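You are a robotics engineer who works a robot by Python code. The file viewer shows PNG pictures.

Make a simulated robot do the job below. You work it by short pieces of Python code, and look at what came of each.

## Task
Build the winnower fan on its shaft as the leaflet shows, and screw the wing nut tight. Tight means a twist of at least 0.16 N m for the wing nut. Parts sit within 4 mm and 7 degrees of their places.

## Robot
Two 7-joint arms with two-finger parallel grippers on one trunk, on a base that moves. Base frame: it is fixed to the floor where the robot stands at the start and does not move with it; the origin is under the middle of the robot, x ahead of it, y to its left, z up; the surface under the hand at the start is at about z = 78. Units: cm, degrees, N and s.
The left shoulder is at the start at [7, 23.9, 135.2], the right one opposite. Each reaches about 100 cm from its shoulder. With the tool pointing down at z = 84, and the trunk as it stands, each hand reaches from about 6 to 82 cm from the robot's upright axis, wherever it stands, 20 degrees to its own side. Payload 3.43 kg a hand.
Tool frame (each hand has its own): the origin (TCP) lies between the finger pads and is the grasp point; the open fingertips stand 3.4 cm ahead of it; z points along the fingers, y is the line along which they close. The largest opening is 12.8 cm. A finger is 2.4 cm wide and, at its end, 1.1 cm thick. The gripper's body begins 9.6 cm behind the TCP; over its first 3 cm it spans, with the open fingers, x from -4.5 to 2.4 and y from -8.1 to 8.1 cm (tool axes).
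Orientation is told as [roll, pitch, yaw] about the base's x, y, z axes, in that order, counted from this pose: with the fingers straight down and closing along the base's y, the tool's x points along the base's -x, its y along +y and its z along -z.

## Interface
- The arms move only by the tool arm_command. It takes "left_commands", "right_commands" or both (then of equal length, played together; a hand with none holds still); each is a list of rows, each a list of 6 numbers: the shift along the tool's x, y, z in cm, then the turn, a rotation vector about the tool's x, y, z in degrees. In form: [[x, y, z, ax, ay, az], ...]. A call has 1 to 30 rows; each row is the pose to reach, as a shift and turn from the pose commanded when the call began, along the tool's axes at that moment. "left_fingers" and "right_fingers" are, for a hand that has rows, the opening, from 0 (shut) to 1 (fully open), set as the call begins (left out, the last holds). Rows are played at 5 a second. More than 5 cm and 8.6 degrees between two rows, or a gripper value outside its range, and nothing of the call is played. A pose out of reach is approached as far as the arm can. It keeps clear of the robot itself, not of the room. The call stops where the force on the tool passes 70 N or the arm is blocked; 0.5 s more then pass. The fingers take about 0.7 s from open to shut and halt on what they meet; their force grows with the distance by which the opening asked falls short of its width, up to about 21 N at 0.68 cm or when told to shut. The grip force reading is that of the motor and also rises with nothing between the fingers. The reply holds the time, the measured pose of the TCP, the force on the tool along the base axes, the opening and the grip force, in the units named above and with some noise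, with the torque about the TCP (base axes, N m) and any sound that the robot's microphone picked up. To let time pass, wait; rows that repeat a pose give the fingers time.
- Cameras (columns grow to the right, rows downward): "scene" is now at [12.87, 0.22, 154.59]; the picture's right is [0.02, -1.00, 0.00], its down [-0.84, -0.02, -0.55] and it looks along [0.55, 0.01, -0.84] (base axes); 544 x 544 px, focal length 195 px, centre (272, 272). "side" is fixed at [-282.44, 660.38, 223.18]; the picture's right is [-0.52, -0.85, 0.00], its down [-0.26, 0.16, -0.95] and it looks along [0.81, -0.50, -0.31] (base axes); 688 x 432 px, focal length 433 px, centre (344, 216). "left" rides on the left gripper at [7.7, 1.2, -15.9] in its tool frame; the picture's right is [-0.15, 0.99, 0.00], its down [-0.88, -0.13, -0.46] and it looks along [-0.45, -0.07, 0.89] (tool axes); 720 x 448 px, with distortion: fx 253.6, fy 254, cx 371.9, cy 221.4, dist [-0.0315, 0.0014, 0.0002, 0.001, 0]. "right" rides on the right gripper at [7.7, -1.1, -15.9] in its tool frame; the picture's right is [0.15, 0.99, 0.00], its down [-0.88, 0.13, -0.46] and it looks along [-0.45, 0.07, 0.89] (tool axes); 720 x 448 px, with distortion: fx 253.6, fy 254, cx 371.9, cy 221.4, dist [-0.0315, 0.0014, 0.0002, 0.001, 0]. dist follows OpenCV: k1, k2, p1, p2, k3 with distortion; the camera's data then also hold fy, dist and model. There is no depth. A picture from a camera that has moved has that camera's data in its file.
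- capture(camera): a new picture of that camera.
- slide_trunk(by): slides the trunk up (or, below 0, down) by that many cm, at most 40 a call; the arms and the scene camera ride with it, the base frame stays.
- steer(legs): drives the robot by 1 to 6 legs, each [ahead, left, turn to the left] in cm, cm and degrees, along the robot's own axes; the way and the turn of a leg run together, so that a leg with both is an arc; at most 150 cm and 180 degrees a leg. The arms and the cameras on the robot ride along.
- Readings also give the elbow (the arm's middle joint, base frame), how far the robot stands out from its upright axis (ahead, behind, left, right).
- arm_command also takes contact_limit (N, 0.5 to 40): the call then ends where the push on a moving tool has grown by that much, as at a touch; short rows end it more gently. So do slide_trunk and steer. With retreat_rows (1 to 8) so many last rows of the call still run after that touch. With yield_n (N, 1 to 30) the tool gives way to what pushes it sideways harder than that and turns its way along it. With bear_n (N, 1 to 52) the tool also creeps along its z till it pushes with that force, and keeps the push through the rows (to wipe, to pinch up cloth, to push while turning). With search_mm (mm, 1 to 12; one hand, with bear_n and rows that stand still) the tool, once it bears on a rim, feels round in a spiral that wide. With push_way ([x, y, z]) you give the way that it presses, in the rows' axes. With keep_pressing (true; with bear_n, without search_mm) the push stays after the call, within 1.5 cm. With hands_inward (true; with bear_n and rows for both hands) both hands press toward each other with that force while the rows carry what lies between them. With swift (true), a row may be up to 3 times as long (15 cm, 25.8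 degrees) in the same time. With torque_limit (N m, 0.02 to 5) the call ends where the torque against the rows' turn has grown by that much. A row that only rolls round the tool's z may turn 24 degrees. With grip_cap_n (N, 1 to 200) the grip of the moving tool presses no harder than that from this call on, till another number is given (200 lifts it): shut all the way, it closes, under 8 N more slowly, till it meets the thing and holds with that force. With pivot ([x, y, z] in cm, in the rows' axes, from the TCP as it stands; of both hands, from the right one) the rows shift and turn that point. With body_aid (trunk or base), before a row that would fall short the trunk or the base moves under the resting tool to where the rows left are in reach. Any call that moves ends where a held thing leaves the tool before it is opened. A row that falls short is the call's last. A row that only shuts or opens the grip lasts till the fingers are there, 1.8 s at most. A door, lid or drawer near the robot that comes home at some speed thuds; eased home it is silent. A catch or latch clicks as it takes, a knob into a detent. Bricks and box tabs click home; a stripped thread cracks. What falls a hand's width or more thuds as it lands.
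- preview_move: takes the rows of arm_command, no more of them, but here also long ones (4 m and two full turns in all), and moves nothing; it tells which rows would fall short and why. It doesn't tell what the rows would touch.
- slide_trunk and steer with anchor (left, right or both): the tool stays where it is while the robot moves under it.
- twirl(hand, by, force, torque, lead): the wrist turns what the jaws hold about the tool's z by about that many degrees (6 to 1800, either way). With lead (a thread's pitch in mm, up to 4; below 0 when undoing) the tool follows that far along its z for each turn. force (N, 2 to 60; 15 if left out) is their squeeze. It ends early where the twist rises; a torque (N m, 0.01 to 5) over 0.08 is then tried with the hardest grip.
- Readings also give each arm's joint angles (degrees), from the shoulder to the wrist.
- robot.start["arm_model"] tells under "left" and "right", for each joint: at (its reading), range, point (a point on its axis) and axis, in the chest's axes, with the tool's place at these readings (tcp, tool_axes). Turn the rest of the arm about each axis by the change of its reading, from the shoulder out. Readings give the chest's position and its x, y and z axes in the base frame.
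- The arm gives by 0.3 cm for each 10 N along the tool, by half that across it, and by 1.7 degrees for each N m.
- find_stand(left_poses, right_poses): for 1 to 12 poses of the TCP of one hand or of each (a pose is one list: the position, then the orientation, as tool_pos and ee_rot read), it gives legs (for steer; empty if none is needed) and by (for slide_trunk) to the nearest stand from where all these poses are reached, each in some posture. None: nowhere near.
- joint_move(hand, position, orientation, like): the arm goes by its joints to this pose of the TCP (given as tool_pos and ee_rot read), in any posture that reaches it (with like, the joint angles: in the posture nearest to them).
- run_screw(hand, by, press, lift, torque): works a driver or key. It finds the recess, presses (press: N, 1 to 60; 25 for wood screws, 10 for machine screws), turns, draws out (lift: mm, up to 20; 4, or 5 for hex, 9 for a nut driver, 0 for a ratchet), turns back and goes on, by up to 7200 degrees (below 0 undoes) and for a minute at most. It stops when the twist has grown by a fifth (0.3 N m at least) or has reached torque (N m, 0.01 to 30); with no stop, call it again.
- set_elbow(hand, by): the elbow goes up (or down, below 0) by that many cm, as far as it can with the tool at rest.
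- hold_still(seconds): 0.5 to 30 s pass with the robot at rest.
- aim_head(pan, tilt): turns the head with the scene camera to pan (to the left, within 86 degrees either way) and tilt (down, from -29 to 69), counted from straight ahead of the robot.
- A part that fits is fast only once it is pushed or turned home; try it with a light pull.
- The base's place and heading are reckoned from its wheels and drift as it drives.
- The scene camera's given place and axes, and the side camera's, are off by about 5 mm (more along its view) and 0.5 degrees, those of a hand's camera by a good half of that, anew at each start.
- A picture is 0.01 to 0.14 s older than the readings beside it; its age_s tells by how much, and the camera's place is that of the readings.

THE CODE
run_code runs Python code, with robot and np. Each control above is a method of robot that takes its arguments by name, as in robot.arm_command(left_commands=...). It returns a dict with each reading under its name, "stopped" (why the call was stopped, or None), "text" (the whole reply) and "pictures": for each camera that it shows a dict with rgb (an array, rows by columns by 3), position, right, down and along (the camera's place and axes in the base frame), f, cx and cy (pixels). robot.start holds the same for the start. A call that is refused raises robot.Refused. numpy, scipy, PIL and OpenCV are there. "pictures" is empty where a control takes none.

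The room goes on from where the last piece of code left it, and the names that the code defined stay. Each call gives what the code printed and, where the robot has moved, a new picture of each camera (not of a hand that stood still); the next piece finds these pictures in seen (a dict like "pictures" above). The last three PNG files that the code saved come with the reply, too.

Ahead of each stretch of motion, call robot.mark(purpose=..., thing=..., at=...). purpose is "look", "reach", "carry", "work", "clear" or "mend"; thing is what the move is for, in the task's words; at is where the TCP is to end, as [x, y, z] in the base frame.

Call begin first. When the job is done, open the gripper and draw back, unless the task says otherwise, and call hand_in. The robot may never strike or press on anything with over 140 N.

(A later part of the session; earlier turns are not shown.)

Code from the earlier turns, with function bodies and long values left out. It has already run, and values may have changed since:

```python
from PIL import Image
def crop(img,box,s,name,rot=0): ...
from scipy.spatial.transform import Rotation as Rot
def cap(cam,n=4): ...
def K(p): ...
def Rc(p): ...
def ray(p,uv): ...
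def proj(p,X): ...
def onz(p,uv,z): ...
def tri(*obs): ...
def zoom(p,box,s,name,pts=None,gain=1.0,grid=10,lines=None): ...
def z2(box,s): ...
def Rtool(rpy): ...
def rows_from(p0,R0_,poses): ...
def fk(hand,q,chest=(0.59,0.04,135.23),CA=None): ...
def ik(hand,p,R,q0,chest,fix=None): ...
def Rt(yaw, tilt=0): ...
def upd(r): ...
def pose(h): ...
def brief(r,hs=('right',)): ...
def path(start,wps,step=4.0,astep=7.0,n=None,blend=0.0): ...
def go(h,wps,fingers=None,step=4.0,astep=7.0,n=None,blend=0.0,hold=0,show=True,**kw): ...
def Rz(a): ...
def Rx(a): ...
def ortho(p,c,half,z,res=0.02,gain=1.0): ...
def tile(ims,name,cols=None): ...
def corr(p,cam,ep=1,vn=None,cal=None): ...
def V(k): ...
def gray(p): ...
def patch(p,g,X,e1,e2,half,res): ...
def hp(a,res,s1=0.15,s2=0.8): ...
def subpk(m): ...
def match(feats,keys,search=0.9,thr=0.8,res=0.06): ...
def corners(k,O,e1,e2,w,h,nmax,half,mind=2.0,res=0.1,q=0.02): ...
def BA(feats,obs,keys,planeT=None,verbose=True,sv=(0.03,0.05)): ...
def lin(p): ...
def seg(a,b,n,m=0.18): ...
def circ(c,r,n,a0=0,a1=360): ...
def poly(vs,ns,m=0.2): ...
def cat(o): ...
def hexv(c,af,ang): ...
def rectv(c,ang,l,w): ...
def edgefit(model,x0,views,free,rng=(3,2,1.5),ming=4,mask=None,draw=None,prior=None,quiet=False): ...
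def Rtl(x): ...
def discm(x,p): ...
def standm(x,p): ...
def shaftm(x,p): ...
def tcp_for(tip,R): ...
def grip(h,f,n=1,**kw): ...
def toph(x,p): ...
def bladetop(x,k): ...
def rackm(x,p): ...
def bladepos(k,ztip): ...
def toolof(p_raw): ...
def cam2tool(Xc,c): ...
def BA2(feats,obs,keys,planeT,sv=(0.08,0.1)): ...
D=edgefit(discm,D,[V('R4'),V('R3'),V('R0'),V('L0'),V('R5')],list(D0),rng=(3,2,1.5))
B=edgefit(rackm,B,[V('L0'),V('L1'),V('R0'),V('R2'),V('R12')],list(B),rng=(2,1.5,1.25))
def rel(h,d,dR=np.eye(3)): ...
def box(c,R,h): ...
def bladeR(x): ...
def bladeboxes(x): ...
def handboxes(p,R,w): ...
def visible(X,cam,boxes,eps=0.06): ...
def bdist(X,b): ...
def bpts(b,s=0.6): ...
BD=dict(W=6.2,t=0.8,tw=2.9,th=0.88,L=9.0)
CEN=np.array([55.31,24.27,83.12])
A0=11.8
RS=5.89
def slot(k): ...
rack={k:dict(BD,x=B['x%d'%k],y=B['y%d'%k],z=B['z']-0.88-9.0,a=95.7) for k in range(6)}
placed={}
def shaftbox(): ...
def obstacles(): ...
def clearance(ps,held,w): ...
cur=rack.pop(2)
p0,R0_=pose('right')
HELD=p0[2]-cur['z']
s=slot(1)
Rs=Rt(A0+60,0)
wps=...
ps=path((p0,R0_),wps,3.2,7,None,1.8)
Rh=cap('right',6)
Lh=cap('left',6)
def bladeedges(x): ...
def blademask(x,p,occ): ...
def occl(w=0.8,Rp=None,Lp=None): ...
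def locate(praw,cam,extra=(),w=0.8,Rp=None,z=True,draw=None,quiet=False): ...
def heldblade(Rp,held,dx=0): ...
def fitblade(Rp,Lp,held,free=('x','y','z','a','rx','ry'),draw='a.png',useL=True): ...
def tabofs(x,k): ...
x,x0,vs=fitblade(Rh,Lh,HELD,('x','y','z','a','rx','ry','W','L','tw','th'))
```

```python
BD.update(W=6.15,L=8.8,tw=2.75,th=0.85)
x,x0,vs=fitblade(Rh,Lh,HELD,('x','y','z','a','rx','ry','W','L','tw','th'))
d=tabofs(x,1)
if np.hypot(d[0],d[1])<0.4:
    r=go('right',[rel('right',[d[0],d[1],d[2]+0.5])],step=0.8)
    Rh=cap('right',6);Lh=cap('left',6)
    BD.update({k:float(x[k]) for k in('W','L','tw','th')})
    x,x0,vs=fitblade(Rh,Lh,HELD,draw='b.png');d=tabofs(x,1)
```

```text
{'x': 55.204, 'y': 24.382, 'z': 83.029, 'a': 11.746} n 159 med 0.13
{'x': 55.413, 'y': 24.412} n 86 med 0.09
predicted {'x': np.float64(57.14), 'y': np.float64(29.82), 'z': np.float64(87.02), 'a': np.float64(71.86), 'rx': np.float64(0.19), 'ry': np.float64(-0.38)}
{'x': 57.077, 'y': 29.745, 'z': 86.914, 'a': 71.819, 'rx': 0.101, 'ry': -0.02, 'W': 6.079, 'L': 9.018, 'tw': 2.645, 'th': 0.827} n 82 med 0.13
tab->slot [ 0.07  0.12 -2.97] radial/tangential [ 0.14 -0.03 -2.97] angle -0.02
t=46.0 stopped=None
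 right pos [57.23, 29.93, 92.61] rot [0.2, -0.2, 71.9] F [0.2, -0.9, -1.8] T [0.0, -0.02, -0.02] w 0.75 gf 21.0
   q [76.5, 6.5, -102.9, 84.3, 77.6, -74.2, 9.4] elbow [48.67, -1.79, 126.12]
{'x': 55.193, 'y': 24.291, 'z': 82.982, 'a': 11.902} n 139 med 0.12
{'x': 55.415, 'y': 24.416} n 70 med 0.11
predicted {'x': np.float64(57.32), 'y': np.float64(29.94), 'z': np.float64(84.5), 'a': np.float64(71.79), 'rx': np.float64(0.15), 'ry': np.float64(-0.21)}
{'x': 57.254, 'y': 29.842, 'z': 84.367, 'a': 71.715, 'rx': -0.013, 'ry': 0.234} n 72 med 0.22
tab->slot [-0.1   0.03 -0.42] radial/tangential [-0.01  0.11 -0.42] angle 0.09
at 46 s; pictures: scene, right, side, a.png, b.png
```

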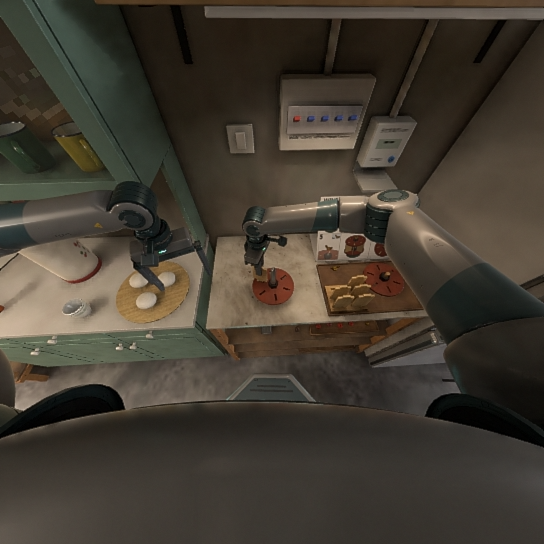

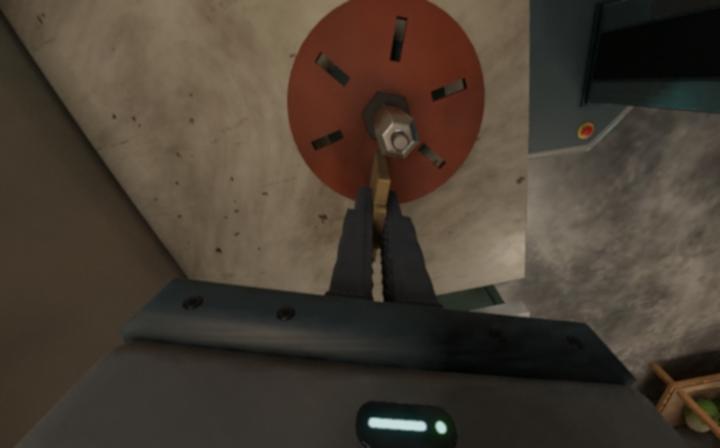

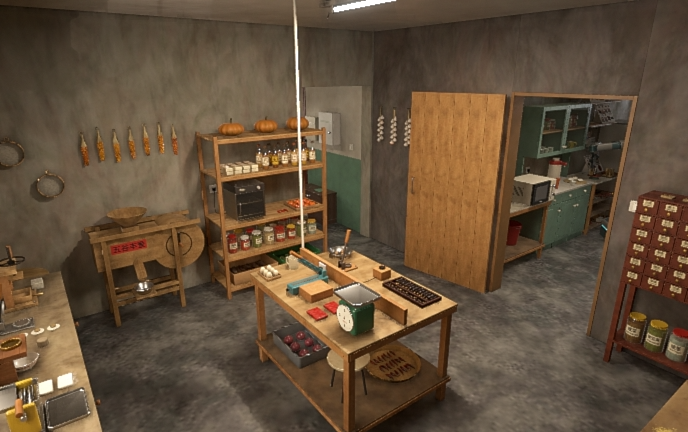

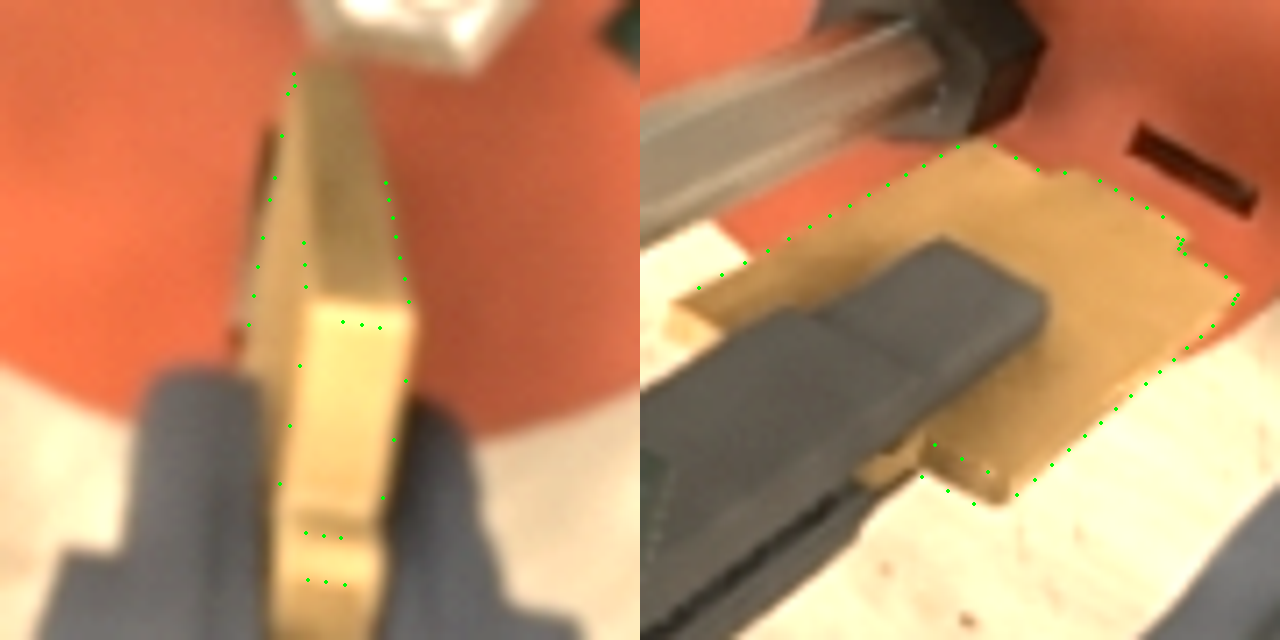

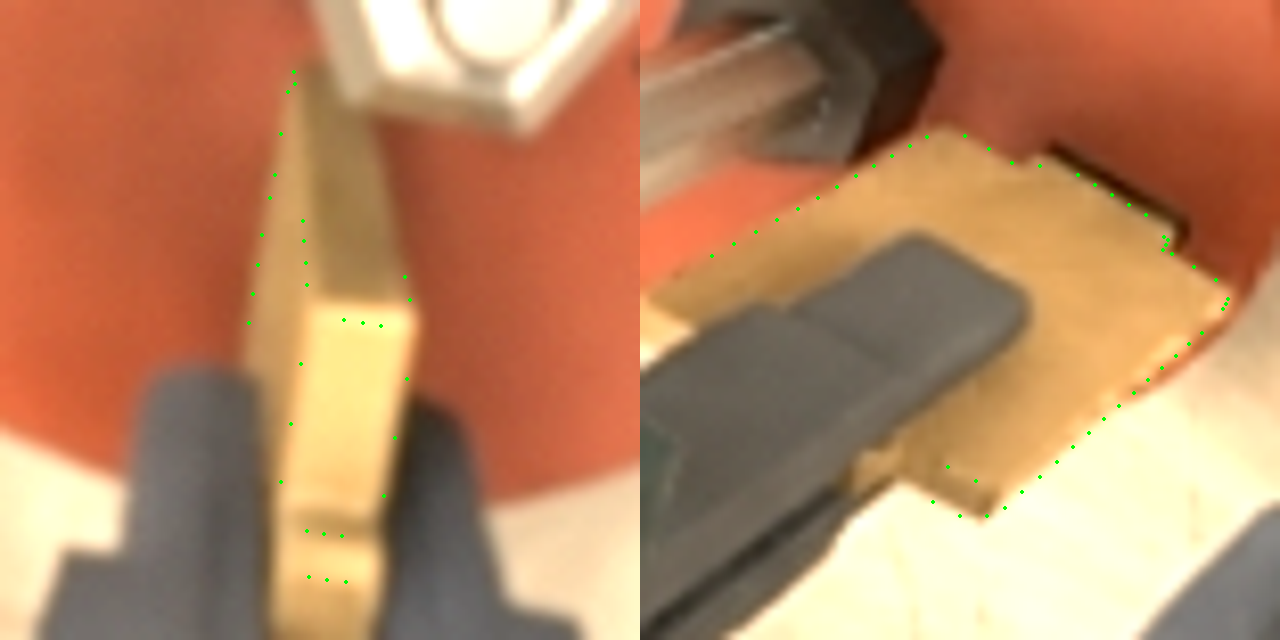

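```python
def insert(d,extra=0.5,lim=6):
    p0,R0_=pose('right');dz=-d[2]+BD['th']
    zs=[0.08,0.2]+list(np.arange(0.35,dz+extra+0.01,0.2));fr=[0.6,1]+[1]*len(zs)
    ps=[(p0+[d[0]*f,d[1]*f,-z],R0_) for z,f in zip(zs,fr)]
    r=upd(robot.arm_command(right_commands=rows_from(p0,R0_,ps),contact_limit=lim));brief(r)
    print('went down',round(p0[2]-r['right_tool_pos'][2],2),'seated at',round(dz,2));return r
r=insert(np.array([-0.12,0.02,d[2]]))
Rh=cap('right',6);Lh=cap('left',6)
x,x0,vs=fitblade(Rh,Lh,HELD,draw='b.png');d=tabofs(x,1)
```

```text
t=48.5 stopped=stopped in row 10 (right hand): the force on the tool changed by as much as was asked; the commanded pose now lies on the row's line, as far along as the tool got
 right pos [57.1, 29.93, 91.42] rot [0.4, 0.1, 71.8] F [-0.1, 0.1, 1.0] T [0.0, -0.02, -0.02] w 0.75 gf 20.8
   q [75.4, 6.1, -103.2, 83.2, 77.1, -73.9, 9.1] elbow [48.61, -1.41, 125.2]
went down 1.19 seated at 1.25
{'x': 55.368, 'y': 24.283, 'z': 83.018, 'a': 13.267} n 132 med 0.14
{'x': 55.431, 'y': 24.344} n 66 med 0.41
predicted {'x': np.float64(57.21), 'y': np.float64(29.91), 'z': np.float64(83.31), 'a': np.float64(70.32), 'rx': np.float64(0.33), 'ry': np.float64(0.01)}
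{'x': 57.159, 'y': 29.798, 'z': 83.495, 'a': 67.892, 'rx': 0.704, 'ry': -0.205} n 61 med 0.16
tab->slot [-0.    0.06  0.45] radial/tangential [0.06 0.02 0.45] angle 3.91
at 49 s; pictures: scene, right, side, b.png
```

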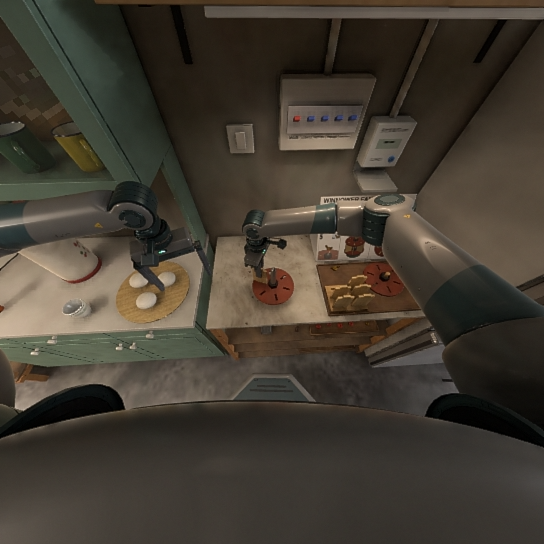

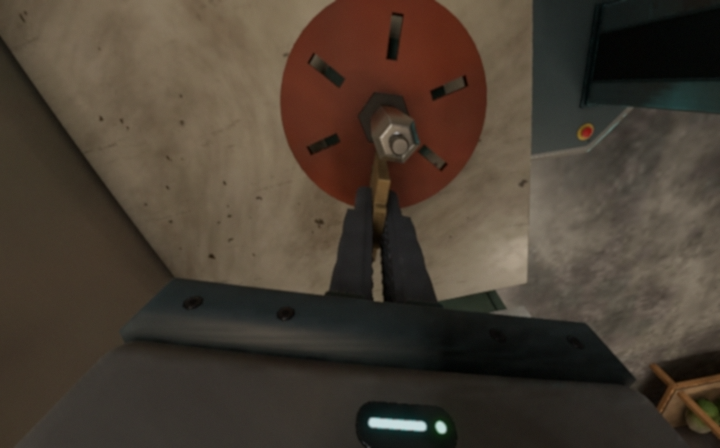

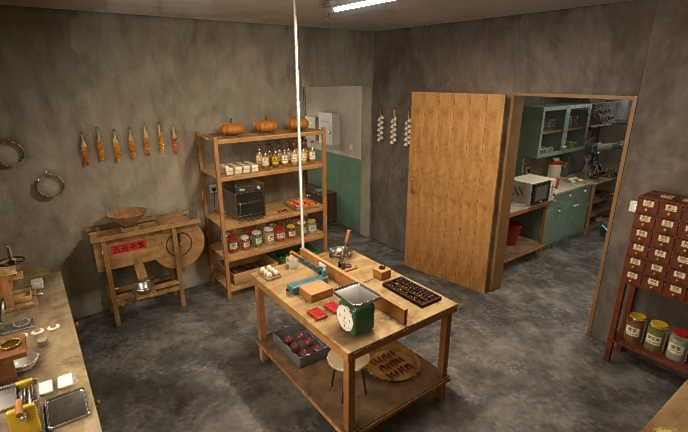

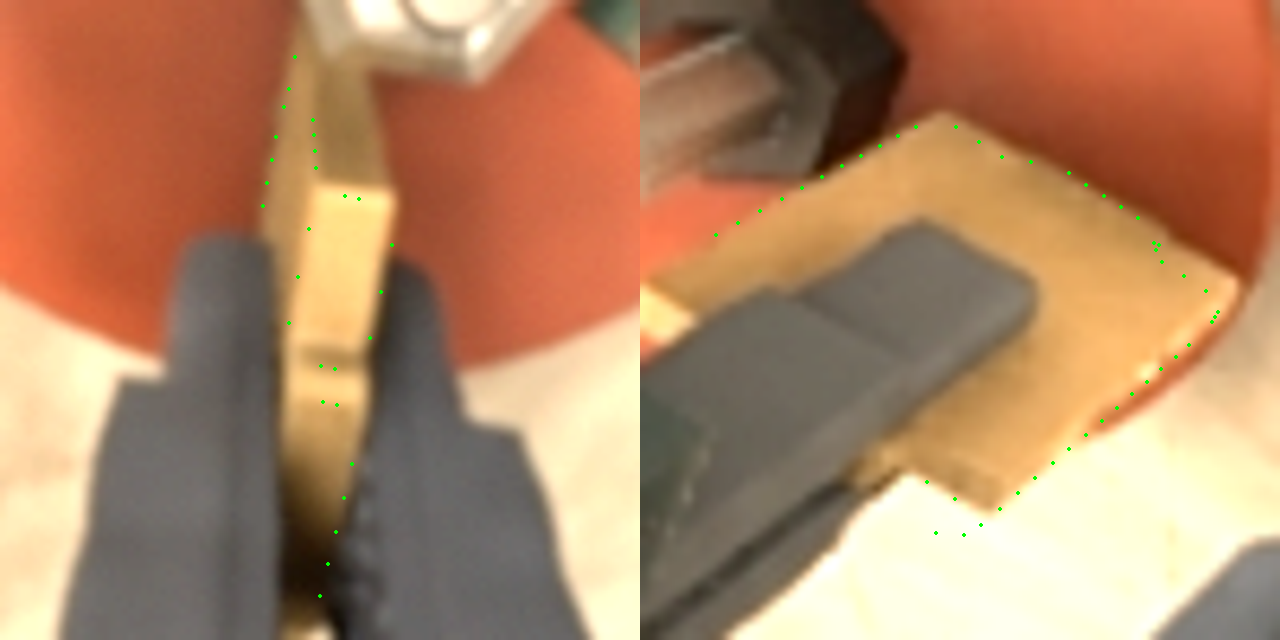

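```python
def locate(praw,cam,extra=(),w=0.8,Rp=None,z=True,draw=None,quiet=False):
    """camera shifted so that the lower disc's centre lies at CEN; gives the disc's angle in q['a']"""
    p=corr(praw,cam);oc=occl(w,Rp)+list(extra)
    def m(x,q):
        o=[circ((0,0,0),D['R'],120)]
        for k in range(6):
            a=x['a']+60*k;o.append(poly(rectv(Rz(a)@[D['r'],0,0],a,3.06,0.86),[6,2],0.25))
        X,T=cat(o);return X+[x['x'],x['y'],x['z']],T
    def mk(q,X,uv):
        v=visible(X+[0,0,.03],q['position'],oc,-0.15)
        rim=np.arange(len(X))<120;out=(X[:,:2]-CEN[:2]);tow=(q['position'][:2]-X[:,:2])
        return v&~(rim&((out*tow).sum(1)>0))
    x=edgefit(m,dict(x=CEN[0],y=CEN[1],z=CEN[2],a=A0),[p],['x','y','z','a'] if z else ['x','y','a'],rng=(5,3,2,1.5,1.5),mask=mk,draw=draw,prior={'z':(CEN[2]-0.08,0.1)} if z else None,quiet=quiet)
    c=np.array([x['x'],x['y'],x['z']]);q=dict(p);q['position']=p['position']-c+CEN;q['shift']=CEN-c;q['Z']=np.eye(3);q['c']=c;q['a']=x['a']
    return q
A0=13.2
placed[1]=dict(BD,x=slot(1)[0],y=slot(1)[1],z=CEN[2],a=A0+60)
robot.mark(purpose='clear',thing='blade 1',at=[57.1,29.9,101])
r=grip('right',0.19)
Ro=cap('right',4);Lo=cap('left',6)
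p0,R0_=pose('right');Rb_=Rt(95.7)
pb=np.array([rack[0]['x'],rack[0]['y'],94.8])
wps=[(p0+[0,0,10.2],R0_),(np.array([49.5,5,101.]),Rt(92)),(pb+[0,0,4],Rb_),(pb,Rb_)]
ps=path((p0,R0_),wps,3.8,7,None,2.0);print(len(ps),clearance(ps,0,2.4))
robot.mark(purpose='reach',thing='blade 2',at=[float(pb[0]),float(pb[1]),88.6])
r=go('right',wps,step=3.8,blend=2.0)
Rh=cap('right',6);Lh=cap('left',6)
tile([np.array(Image.fromarray(q['rgb']).crop((110,90,290,250)).resize((630,560),Image.BICUBIC)) for q in (Lo,Lh)],'a.png')
```

```text
t=49.2 stopped=None
 right pos [57.07, 29.91, 91.41] rot [0.0, -0.2, 71.9] F [-0.4, -0.9, -0.2] T [-0.01, -0.01, 0.03] w 2.42 gf 0.1
   q [75.5, 6.1, -103.4, 83.6, 76.6, -73.8, 9.6] elbow [48.66, -1.57, 125.34]
15 [ 0.7  0.7  2.9  2.4  1.5  1.6  4.2  7.7 11.2 10.2  8.1  6.2  4.9  2.6  1.4]
t=53.0 stopped=None
 right pos [47.5, -3.76, 94.74] rot [0.2, -0.1, 95.5] F [-0.3, -0.4, -0.6] T [0.03, 0.02, 0.01] w 2.42 gf 0.0
   q [80.5, 53.3, -109.3, 121.2, 70.2, -70.4, -22.8] elbow [34.89, -32.9, 131.11]
at 53 s; pictures: scene, right, side, a.png
```

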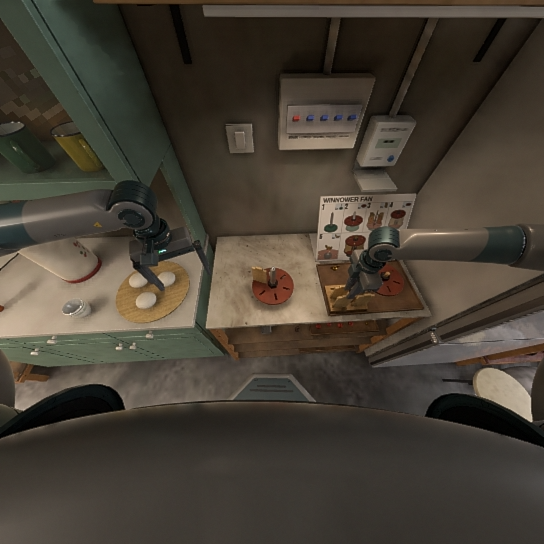

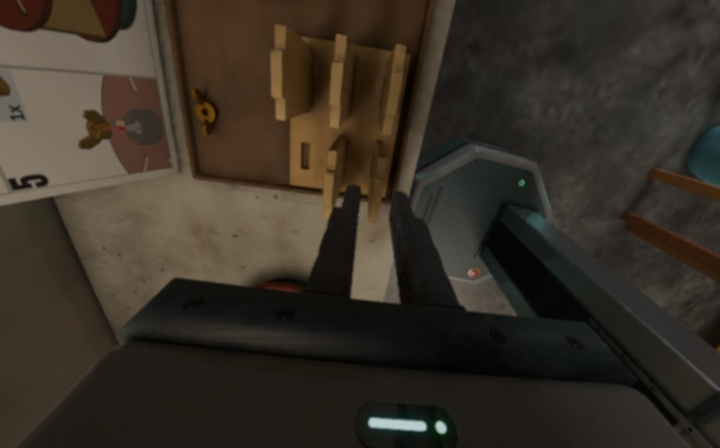

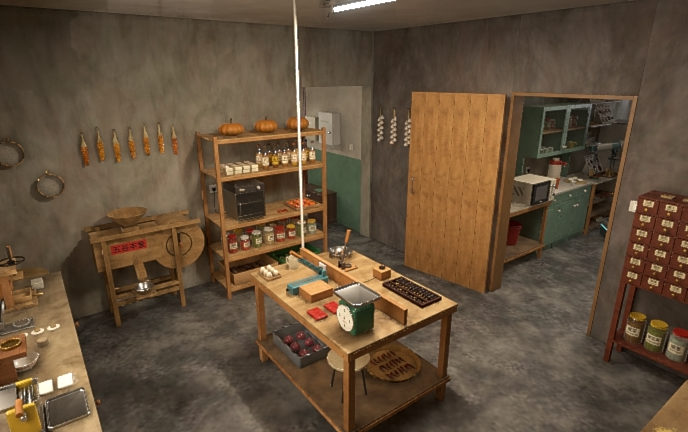

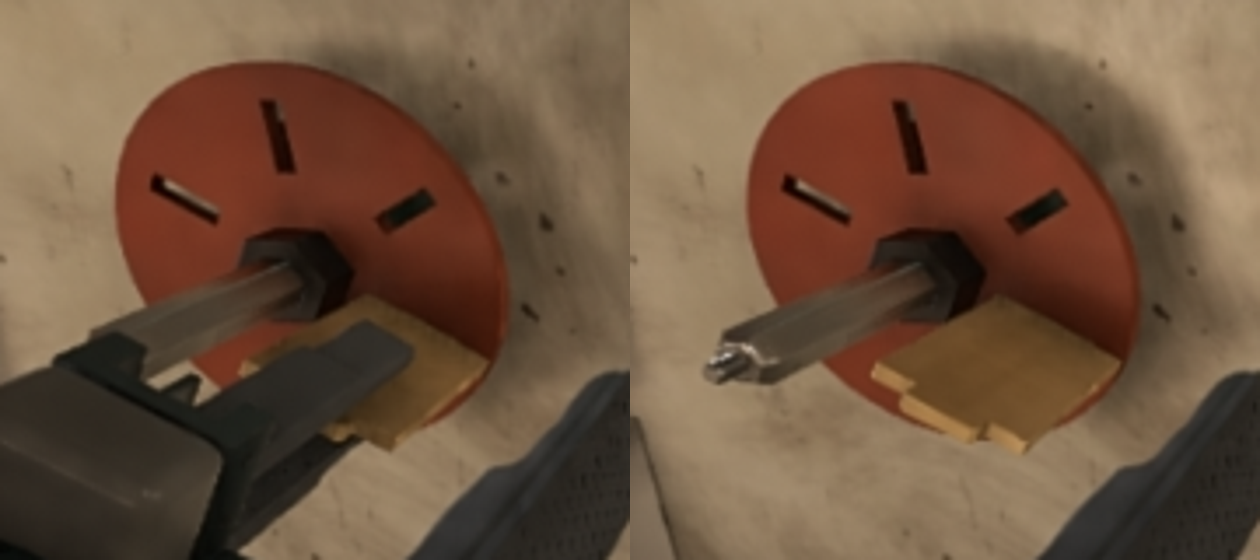

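```python
def fitplaced(k,views,free=('x','y','a','rx'),draw=None,Rp=None,w=2.4):
    x=dict(placed[k]);x.setdefault('rx',0);x.setdefault('ry',0)
    oc=[shaftbox(),box(CEN+[0,0,1.1],Rz(A0),[1.9,1.9,1.1]),box(CEN-[0,0,.5],np.eye(3),[9,9,.3])]+[b for j,v in placed.items() if j!=k for b in bladeboxes(v)]
    if Rp is not None: oc+=handboxes(*toolof(Rp),w)[:2]+handboxes(*toolof(Rp),w)[3:]
    M={id(p):blademask(x,p,oc) for p in views}
    return edgefit(lambda x,p:tuple(a[M[id(p)]] for a in bladeedges(x)[:2]),x,views,list(free),rng=(2.5,2,1.5,1.25),draw=draw,ming=3)
pl=locate(Lh,'L',z=False);A0=pl['a'];placed[1].update(x=slot(1)[0],y=slot(1)[1],a=A0+60,L=8.85,W=6.15,tw=2.8)
x=fitplaced(1,[pl],('x','y','a','L','W','tw','th'),draw='a.png')
def rackshift(Rp,draw=None):
    p=corr(Rp,'R');pt,Rr=toolof(Rp);oc=handboxes(pt,Rr,2.4)
    oc=oc[:2]+oc[3:]
    def m(x,q):
        b=dict(B,tw=2.85,z=B['z']+x['dz'])
        for k in rack: b['x%d'%k]=B['x%d'%k]+x['dx'];b['y%d'%k]=B['y%d'%k]+x['dy']
        return cat([bladetop(b,k) for k in rack])
    mk=lambda q,X,uv:visible(X,q['position'],oc,-0.15)
    x=edgefit(m,dict(dx=0,dy=0,dz=0),[p],['dx','dy','dz'],rng=(4,3,2,1.5),mask=mk,prior={'dz':(0,0.08)},draw=draw)
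    return np.array([x['dx'],x['dy'],x['dz']]),pt
def pick(k,Rp,name):
    sh,pt=rackshift(Rp);tgt=np.array([rack[k]['x'],rack[k]['y'],88.55])+sh;d=tgt-pt;print('pick delta',d)
    assert np.hypot(d[0],d[1])<0.7
    robot.mark(purpose='reach',thing=name,at=[float(v) for v in tgt])
    r=go('right',[rel('right',d)],step=1.8,contact_limit=6,show=False);assert r['stopped'] is None,r['stopped']
    r=grip('right',0.0);assert 0.6<r['right_grip_width']<0.9
    cur=rack.pop(k);return pose('right')[0][2]-(cur['z']+0.15)
HELD=pick(0,Rh,'blade 2');print(HELD)
```

```text
{'x': 55.322, 'y': 24.36, 'a': 13.408} n 89 med 0.07
{'x': 57.031, 'y': 29.827, 'a': 72.719, 'L': 8.958, 'W': 6.164, 'tw': 2.896, 'th': 0.877} n 64 med 0.09
{'dx': -0.141, 'dy': -0.089, 'dz': -0.007} n 111 med 0.26
pick delta [-0.24  0.02 -6.32]
t=56.5 stopped=None
 right pos [47.23, -3.64, 88.74] rot [0.1, -0.2, 95.5] F [1.4, -0.2, 0.2] T [-0.01, -0.14, 0.06] w 0.74 gf 21.4
   q [74.0, 51.3, -110.6, 116.5, 64.3, -66.0, -22.6] elbow [34.96, -31.51, 127.52]
8.383699938636298
at 57 s; pictures: scene, right, side, a.png
```

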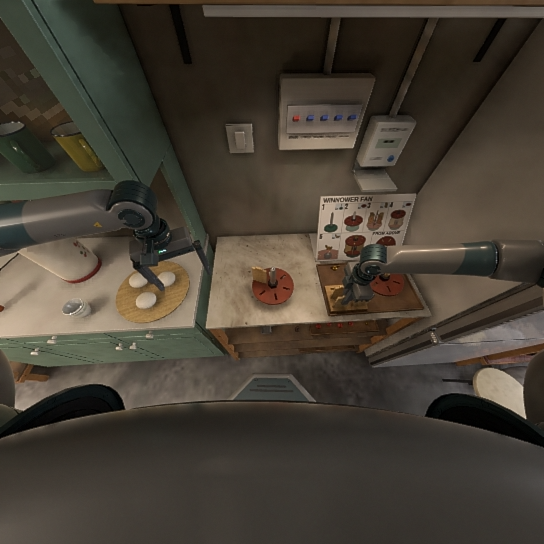

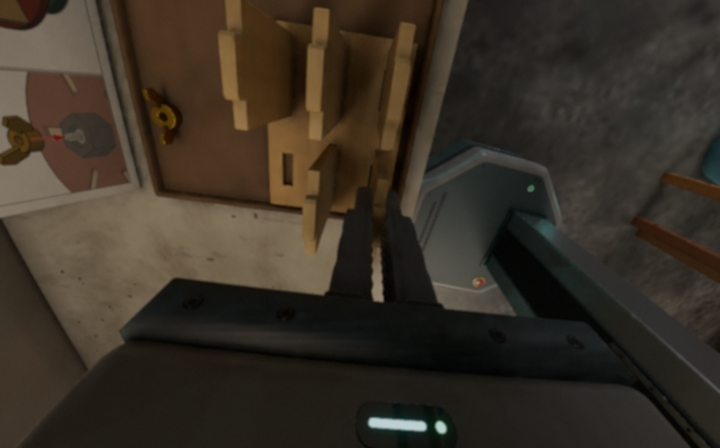

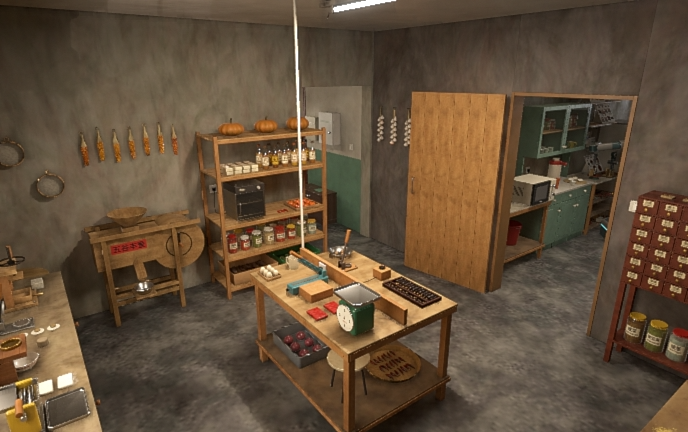

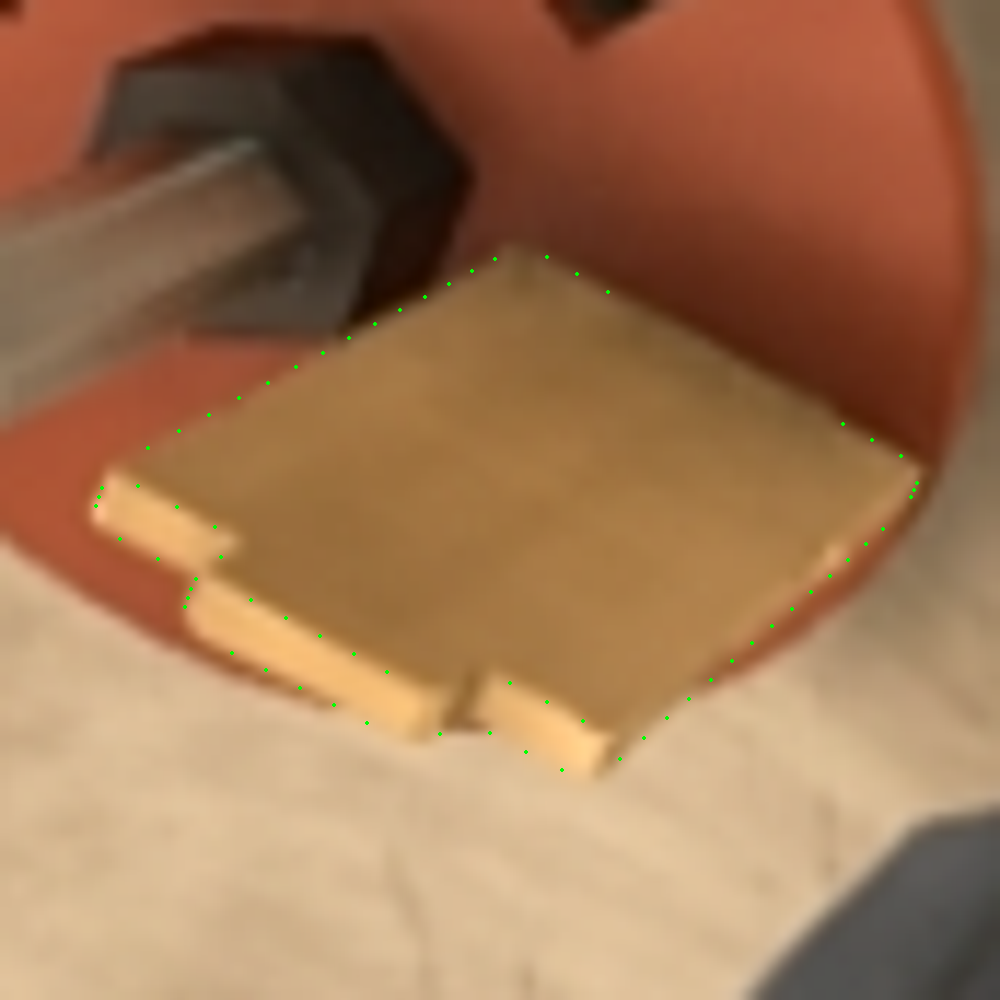

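```python
BD.update(W=6.17,L=8.98,tw=2.88,th=0.88);placed[1].update(BD)
HELD=pose('right')[0][2]-80.14
def fitblade(Rp,Lp,held,free=('x','y','z','a','rx','ry'),draw='a.png',useL=True):
    global A0
    x=heldblade(Rp,held)
    pr=locate(Rp,'R',bladeboxes(x),Rp=Rp);A0=pr['a']
    for k_,s_ in zip('xyz',pr['shift']): x[k_]+=s_
    x0=dict(x);views=[pr]
    if useL: views.append(locate(Lp,'L',bladeboxes(x),Rp=Rp,z=False))
    oc=occl(0.8,Rp);oc=[(c_+(pr['shift'] if i>=len(oc)-6 else 0),R_,h_) for i,(c_,R_,h_) in enumerate(oc)]
    M={id(p):blademask(x,p,oc) for p in views}
    print('predicted',{k:round(float(x[k]),2) for k in('x','y','z','a','rx','ry')})
    pri={'a':(x0['a'],0.3),'rx':(x0['rx'],0.25),'ry':(x0['ry'],0.5),'z':(x0['z'],0.1)}
    x=edgefit(lambda x,p:tuple(a[M[id(p)]] for a in bladeedges(x)[:2]),x,views,list(free),rng=(3.5,2.5,1.5,1.25),draw=draw,prior=pri,ming=3)
    return x,x0,views
def carry(k,yaw,via,name,step=3.4,minc=0.7):
    p0,R0_=pose('right');s=slot(k);Rs=Rt(yaw)
    zh=CEN[2]+HELD+BD['th']+2.8
    wps=[(p0+[0,0,3.5],R0_)]+[(np.array(v[:3],float),Rt(v[3])) for v in via]+[(np.array([s[0],s[1],max(zh+4,via[-1][2]-0.5)]),Rs),(np.array([s[0],s[1],zh]),Rs)]
    ps=path((p0,R0_),wps,step,7,None,1.8);c=clearance(path((p0,R0_),wps,step,7,50,1.8),HELD,0.8);print(len(ps),c)
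    assert c.min()>=minc
    robot.mark(purpose='carry',thing=name,at=[float(s[0]),float(s[1]),float(CEN[2]+HELD)])
    r=go('right',wps,step=step,blend=1.8);assert r['stopped'] is None
carry(2,A0+120,[(47,7,97.5,102),(47.5,20,99.5,118),(48.8,28.5,99.5,130)],'blade 2')
Rh=cap('right',6);Lh=cap('left',6)
x,x0,vs=fitblade(Rh,Lh,HELD);d=tabofs(x,2);tabofs(x0,2)
```

```text
15 [1.2 1.2 1.2 1.4 1.8 2.3 2.2 2.1 2.2 2.6 2.9 2.9 2.9 3.1 3.4 3.9 4.5 5.2 5.9 6.7 7.5 8.4 9.2 9.8 9.1 8.4 7.8 7.2 6.7 6.3 5.9 5.6 5.1 4.7 4.4 4.1 3.8 3.6 3.7 3.4 3.  2.6
 2.2 1.9 1.6 1.4 1.3 1.3 1.3 1.3]
t=60.2 stopped=None
 right pos [51.39, 28.88, 94.92] rot [0.1, 0.1, 133.6] F [0.2, 0.1, 0.0] T [0.01, 0.03, 0.03] w 0.74 gf 21.1
   q [79.5, 9.1, -105.1, 98.5, 76.5, -75.3, -40.7] elbow [49.35, -3.76, 127.86]
{'x': 55.285, 'y': 24.244, 'z': 82.979, 'a': 13.209} n 155 med 0.09
{'x': 55.44, 'y': 24.232, 'a': 13.619} n 55 med 0.05
predicted {'x': 51.31, 'y': 28.82, 'z': 86.52, 'a': 133.55, 'rx': 0.05, 'ry': 0.08}
{'x': 51.305, 'y': 28.817, 'z': 86.474, 'a': 133.129, 'rx': -0.126, 'ry': 0.17} n 91 med 0.2
tab->slot [-0.03 -0.25 -2.47] radial/tangential [-0.16  0.2  -2.47] angle 0.08
tab->slot [-0.03 -0.26 -2.52] radial/tangential [-0.16  0.2  -2.52] angle -0.34
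at 60 s; pictures: scene, right, side, a.png
```

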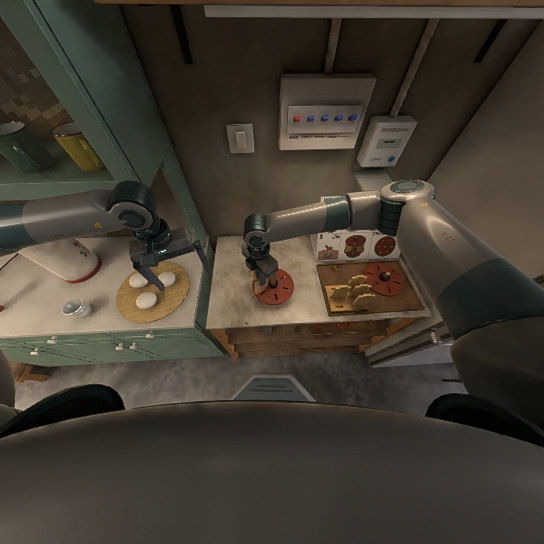

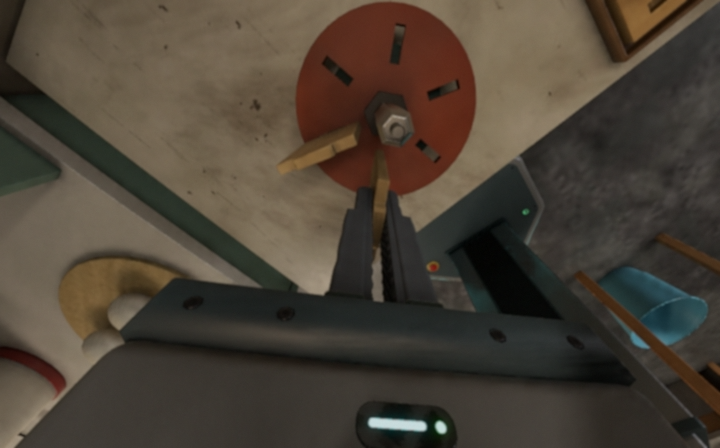

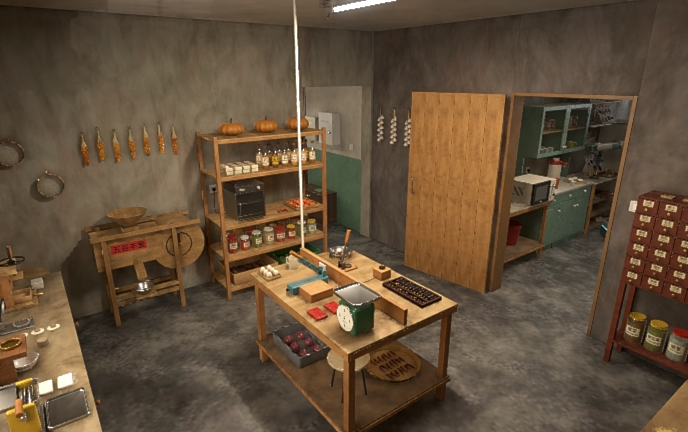

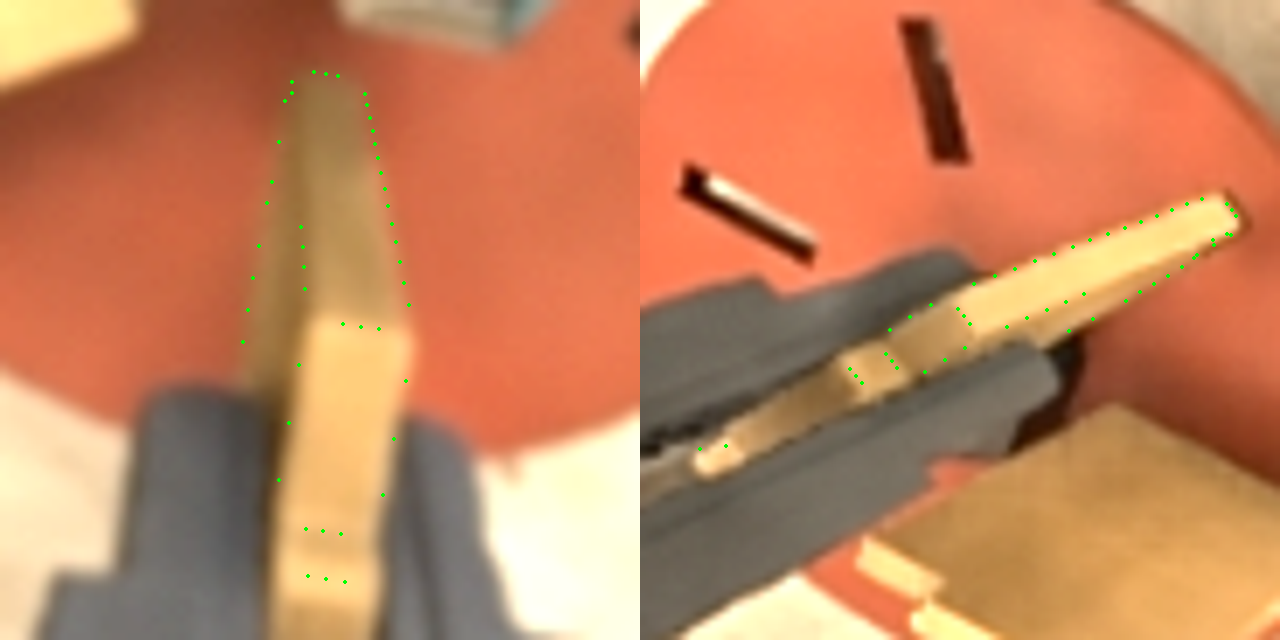

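```python
def seat(k,d,useL=True):
    global x
    assert np.hypot(d[0],d[1])<0.8
    p0,R0_=pose('right');dz=d[2]+0.45
    r=go('right',[(p0+[d[0],d[1],dz*0.6],R0_),(p0+[d[0],d[1],dz],R0_)],step=0.7,show=False)
    Rh=cap('right',6);Lh=cap('left',6)
    x,x0,vs=fitblade(Rh,Lh,HELD,useL=useL);d=tabofs(x,k);tabofs(x0,k)
    assert np.hypot(d[0],d[1])<0.3
    z0=pose('right')[0][2]
    r=insert(d*[0.8,0.8,1])
    short=(-d[2]+BD['th'])-(z0-r['right_tool_pos'][2]);print('short of seat by',round(short,2));return short
short=seat(2,d)
Rh=cap('right',6);Lh=cap('left',6)
pr=locate(Rh,'R',bladeboxes(heldblade(Rh,HELD)),Rp=Rh);print('shoulder z',heldblade(Rh,HELD)['z']+pr['shift'][2])
```

```text
{'x': 55.414, 'y': 24.142, 'z': 82.885, 'a': 13.139} n 146 med 0.12
{'x': 55.407, 'y': 24.24, 'a': 14.022} n 52 med 0.09
predicted {'x': 51.19, 'y': 28.52, 'z': 84.6, 'a': 133.39, 'rx': -0.02, 'ry': 0.22}
{'x': 51.168, 'y': 28.495, 'z': 84.571, 'a': 132.602, 'rx': -0.025, 'ry': 0.239} n 80 med 0.16
tab->slot [ 0.11  0.08 -0.57] radial/tangential [-0.02 -0.13 -0.57] angle 0.54
tab->slot [ 0.09  0.05 -0.6 ] radial/tangential [-0.03 -0.1  -0.6 ] angle -0.25
t=64.4 stopped=stopped in row 11 (right hand): the force on the tool changed by as much as was asked; the commanded pose now lies on the row's line, as far along as the tool got
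 right pos [51.23, 28.59, 91.7] rot [0.1, 0.1, 133.6] F [0.3, -0.6, 0.9] T [0.02, -0.03, -0.01] w 0.74 gf 21.1
   q [77.0, 8.8, -106.8, 96.3, 74.3, -73.2, -41.5] elbow [48.64, -3.77, 126.05]
went down 1.29 seated at 1.45
short of seat by 0.16
{'x': 55.325, 'y': 24.358, 'z': 82.957, 'a': 13.603} n 134 med 0.13
shoulder z 83.25179802376331
at 64 s; pictures: scene, right, side, a.png
```

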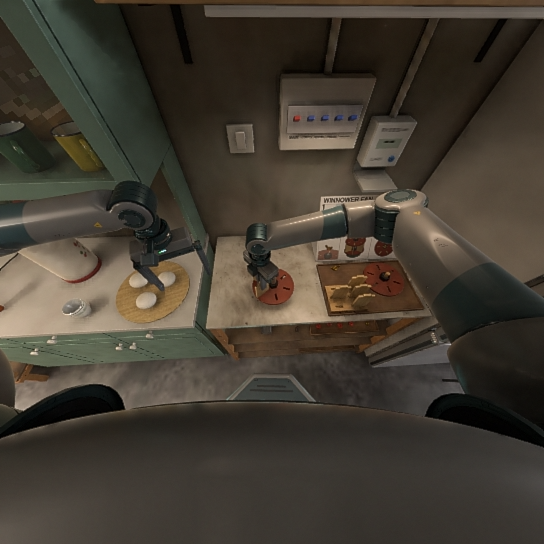

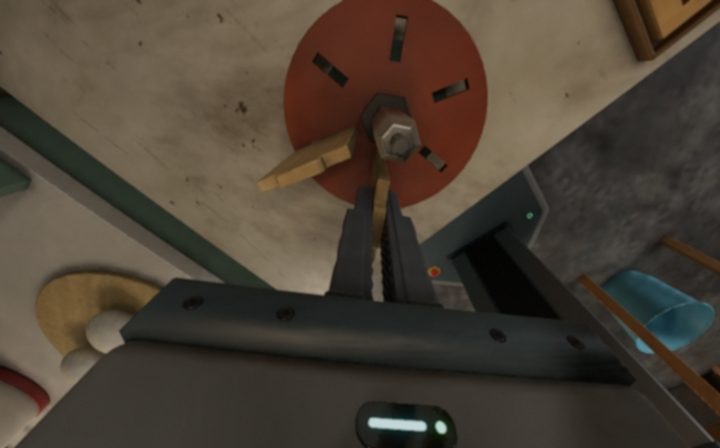

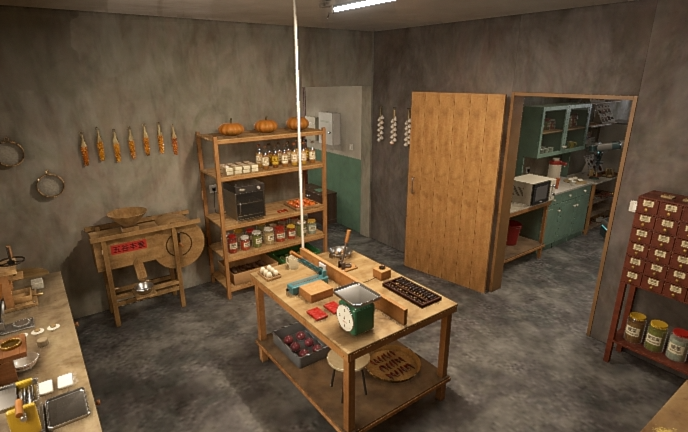

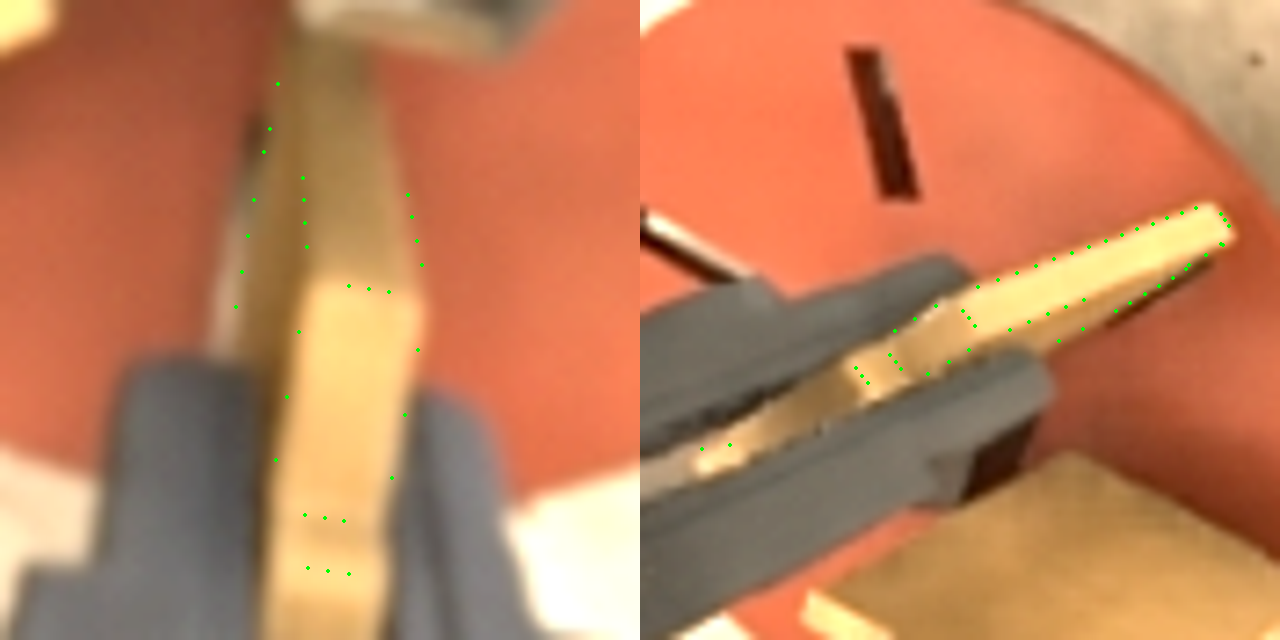

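```python
def leave(k,name,nxt,nname,via,up=10.0):
    placed[k]=dict(BD,x=slot(k)[0],y=slot(k)[1],z=CEN[2],a=A0+60*k)
    p0,R0_=pose('right')
    robot.mark(purpose='clear',thing=name,at=[float(v) for v in p0+[0,0,up]])
    r=upd(robot.arm_command(right_commands=[[0.]*6],right_fingers=0.19))
    p0,R0_=pose('right');Rb_=Rt(95.7);pb=np.array([rack[nxt]['x'],rack[nxt]['y'],94.8])
    wps=[(p0+[0,0,up],R0_)]+[(np.array(v[:3],float),Rt(v[3])) for v in via]+[(pb+[0,0,4],Rb_),(pb,Rb_)]
    c=clearance(path((p0,R0_),wps,3.8,7,45,2.0),0,2.4);print(c);assert c.min()>0.45
    robot.mark(purpose='reach',thing=nname,at=[float(pb[0]),float(pb[1]),88.6])
    r=go('right',wps,step=3.8,blend=2.0);assert r['stopped'] is None
def pick(k,Rp,name):
    sh,pt=rackshift(Rp);tgt=np.array([rack[k]['x'],rack[k]['y'],88.55])+sh*[0.7,1,1];d=tgt-pt;print('pick delta',d)
    assert np.hypot(d[0],d[1])<0.7
    robot.mark(purpose='reach',thing=name,at=[float(v) for v in tgt])
    r=go('right',[rel('right',d)],step=1.8,contact_limit=6,show=False);assert r['stopped'] is None,r['stopped']
    r=grip('right',0.0);assert 0.6<r['right_grip_width']<0.9
    rack.pop(k);return pose('right')[0][2]-80.14
A0=13.6
leave(2,'blade 2',1,'blade 3',[(50,10,101.5,108)])
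Rh=cap('right',6);Lh=cap('left',6)
zoom(Lh,(110,90,290,250),5,'b.png',gain=1.3)
HELD=pick(1,Rh,'blade 3')
carry(0,A0,[(54,6,97.5,72),(61.8,17,99.5,30),(62,23,99.5,16)],'blade 3')
Rh=cap('right',6);Lh=cap('left',6)
x,x0,vs=fitblade(Rh,Lh,HELD);d=tabofs(x,0);tabofs(x0,0)
```

```text
[ 0.7  0.7  0.8  0.8  0.8  1.   1.9  2.9  3.2  3.2  2.9  2.4  1.9  1.7  1.8  1.9  2.3  2.8  3.3  3.9  4.7  5.6  6.6  7.6  8.6  9.6 10.7 11.7 11.2 10.4  9.7  9.   8.3
  7.6  7.   6.4  6.   5.8  5.5  5.   4.4  3.5  2.5  1.8  1.4]
t=68.3 stopped=None
 right pos [51.7, -3.28, 94.64] rot [-0.3, 0.1, 95.7] F [-0.1, -0.3, 0.1] T [-0.01, 0.01, 0.01] w 2.43 gf 0.0
   q [79.6, 50.5, -106.4, 114.3, 72.6, -70.8, -27.5] elbow [36.44, -31.31, 130.35]
{'dx': -0.048, 'dy': -0.098, 'dz': -0.01} n 96 med 0.25
pick delta [-0.11 -0.04 -6.19]
t=71.7 stopped=None
 right pos [51.41, -3.39, 88.68] rot [-0.1, 0.0, 95.7] F [1.1, -0.2, 0.0] T [0.03, 0.02, 0.0] w 0.75 gf 21.3
   q [73.6, 48.6, -107.5, 109.6, 67.8, -66.3, -27.8] elbow [36.62, -30.24, 127.32]
17 [ 1.6  1.6  1.6  1.9  2.3  2.9  3.7  4.5  5.3  6.2  7.   7.9  8.7  9.5 10.3 11.  11.6 12.1 12.2 11.8 11.4 10.8 10.3  9.7  9.3  8.8  8.4  7.9  7.5  7.1  6.8  6.6  6.5
  6.3  6.   5.5  5.   4.5  4.1  3.9  3.3  2.6  2.1  1.9  1.9  1.8  1.8  1.8  1.8  1.8]
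t=76.3 stopped=None
 right pos [61.24, 25.87, 95.34] rot [-0.4, 0.0, 13.8] F [-0.1, 0.1, 0.2] T [0.04, 0.03, 0.03] w 0.75 gf 20.9
   q [75.9, 11.0, -96.0, 82.9, 76.7, -80.1, 60.4] elbow [48.66, -4.85, 126.06]
{'x': 55.339, 'y': 24.366, 'z': 83.012, 'a': 13.82} n 138 med 0.1
{'x': 55.368, 'y': 24.361, 'a': 14.041} n 64 med 0.1
predicted {'x': 61.18, 'y': 25.74, 'z': 87.03, 'a': 13.84, 'rx': -0.43, 'ry': -0.07}
{'x': 61.327, 'y': 25.737, 'z': 86.874, 'a': 11.885, 'rx': -0.459, 'ry': -0.14} n 77 med 0.19
tab->slot [-0.3  -0.05 -2.87] radial/tangential [-0.3   0.02 -2.87] angle 1.94
tab->slot [-0.16 -0.05 -3.03] radial/tangential [-0.17 -0.01 -3.03] angle -0.02
at 76 s; pictures: scene, right, side, b.png, a.png
```

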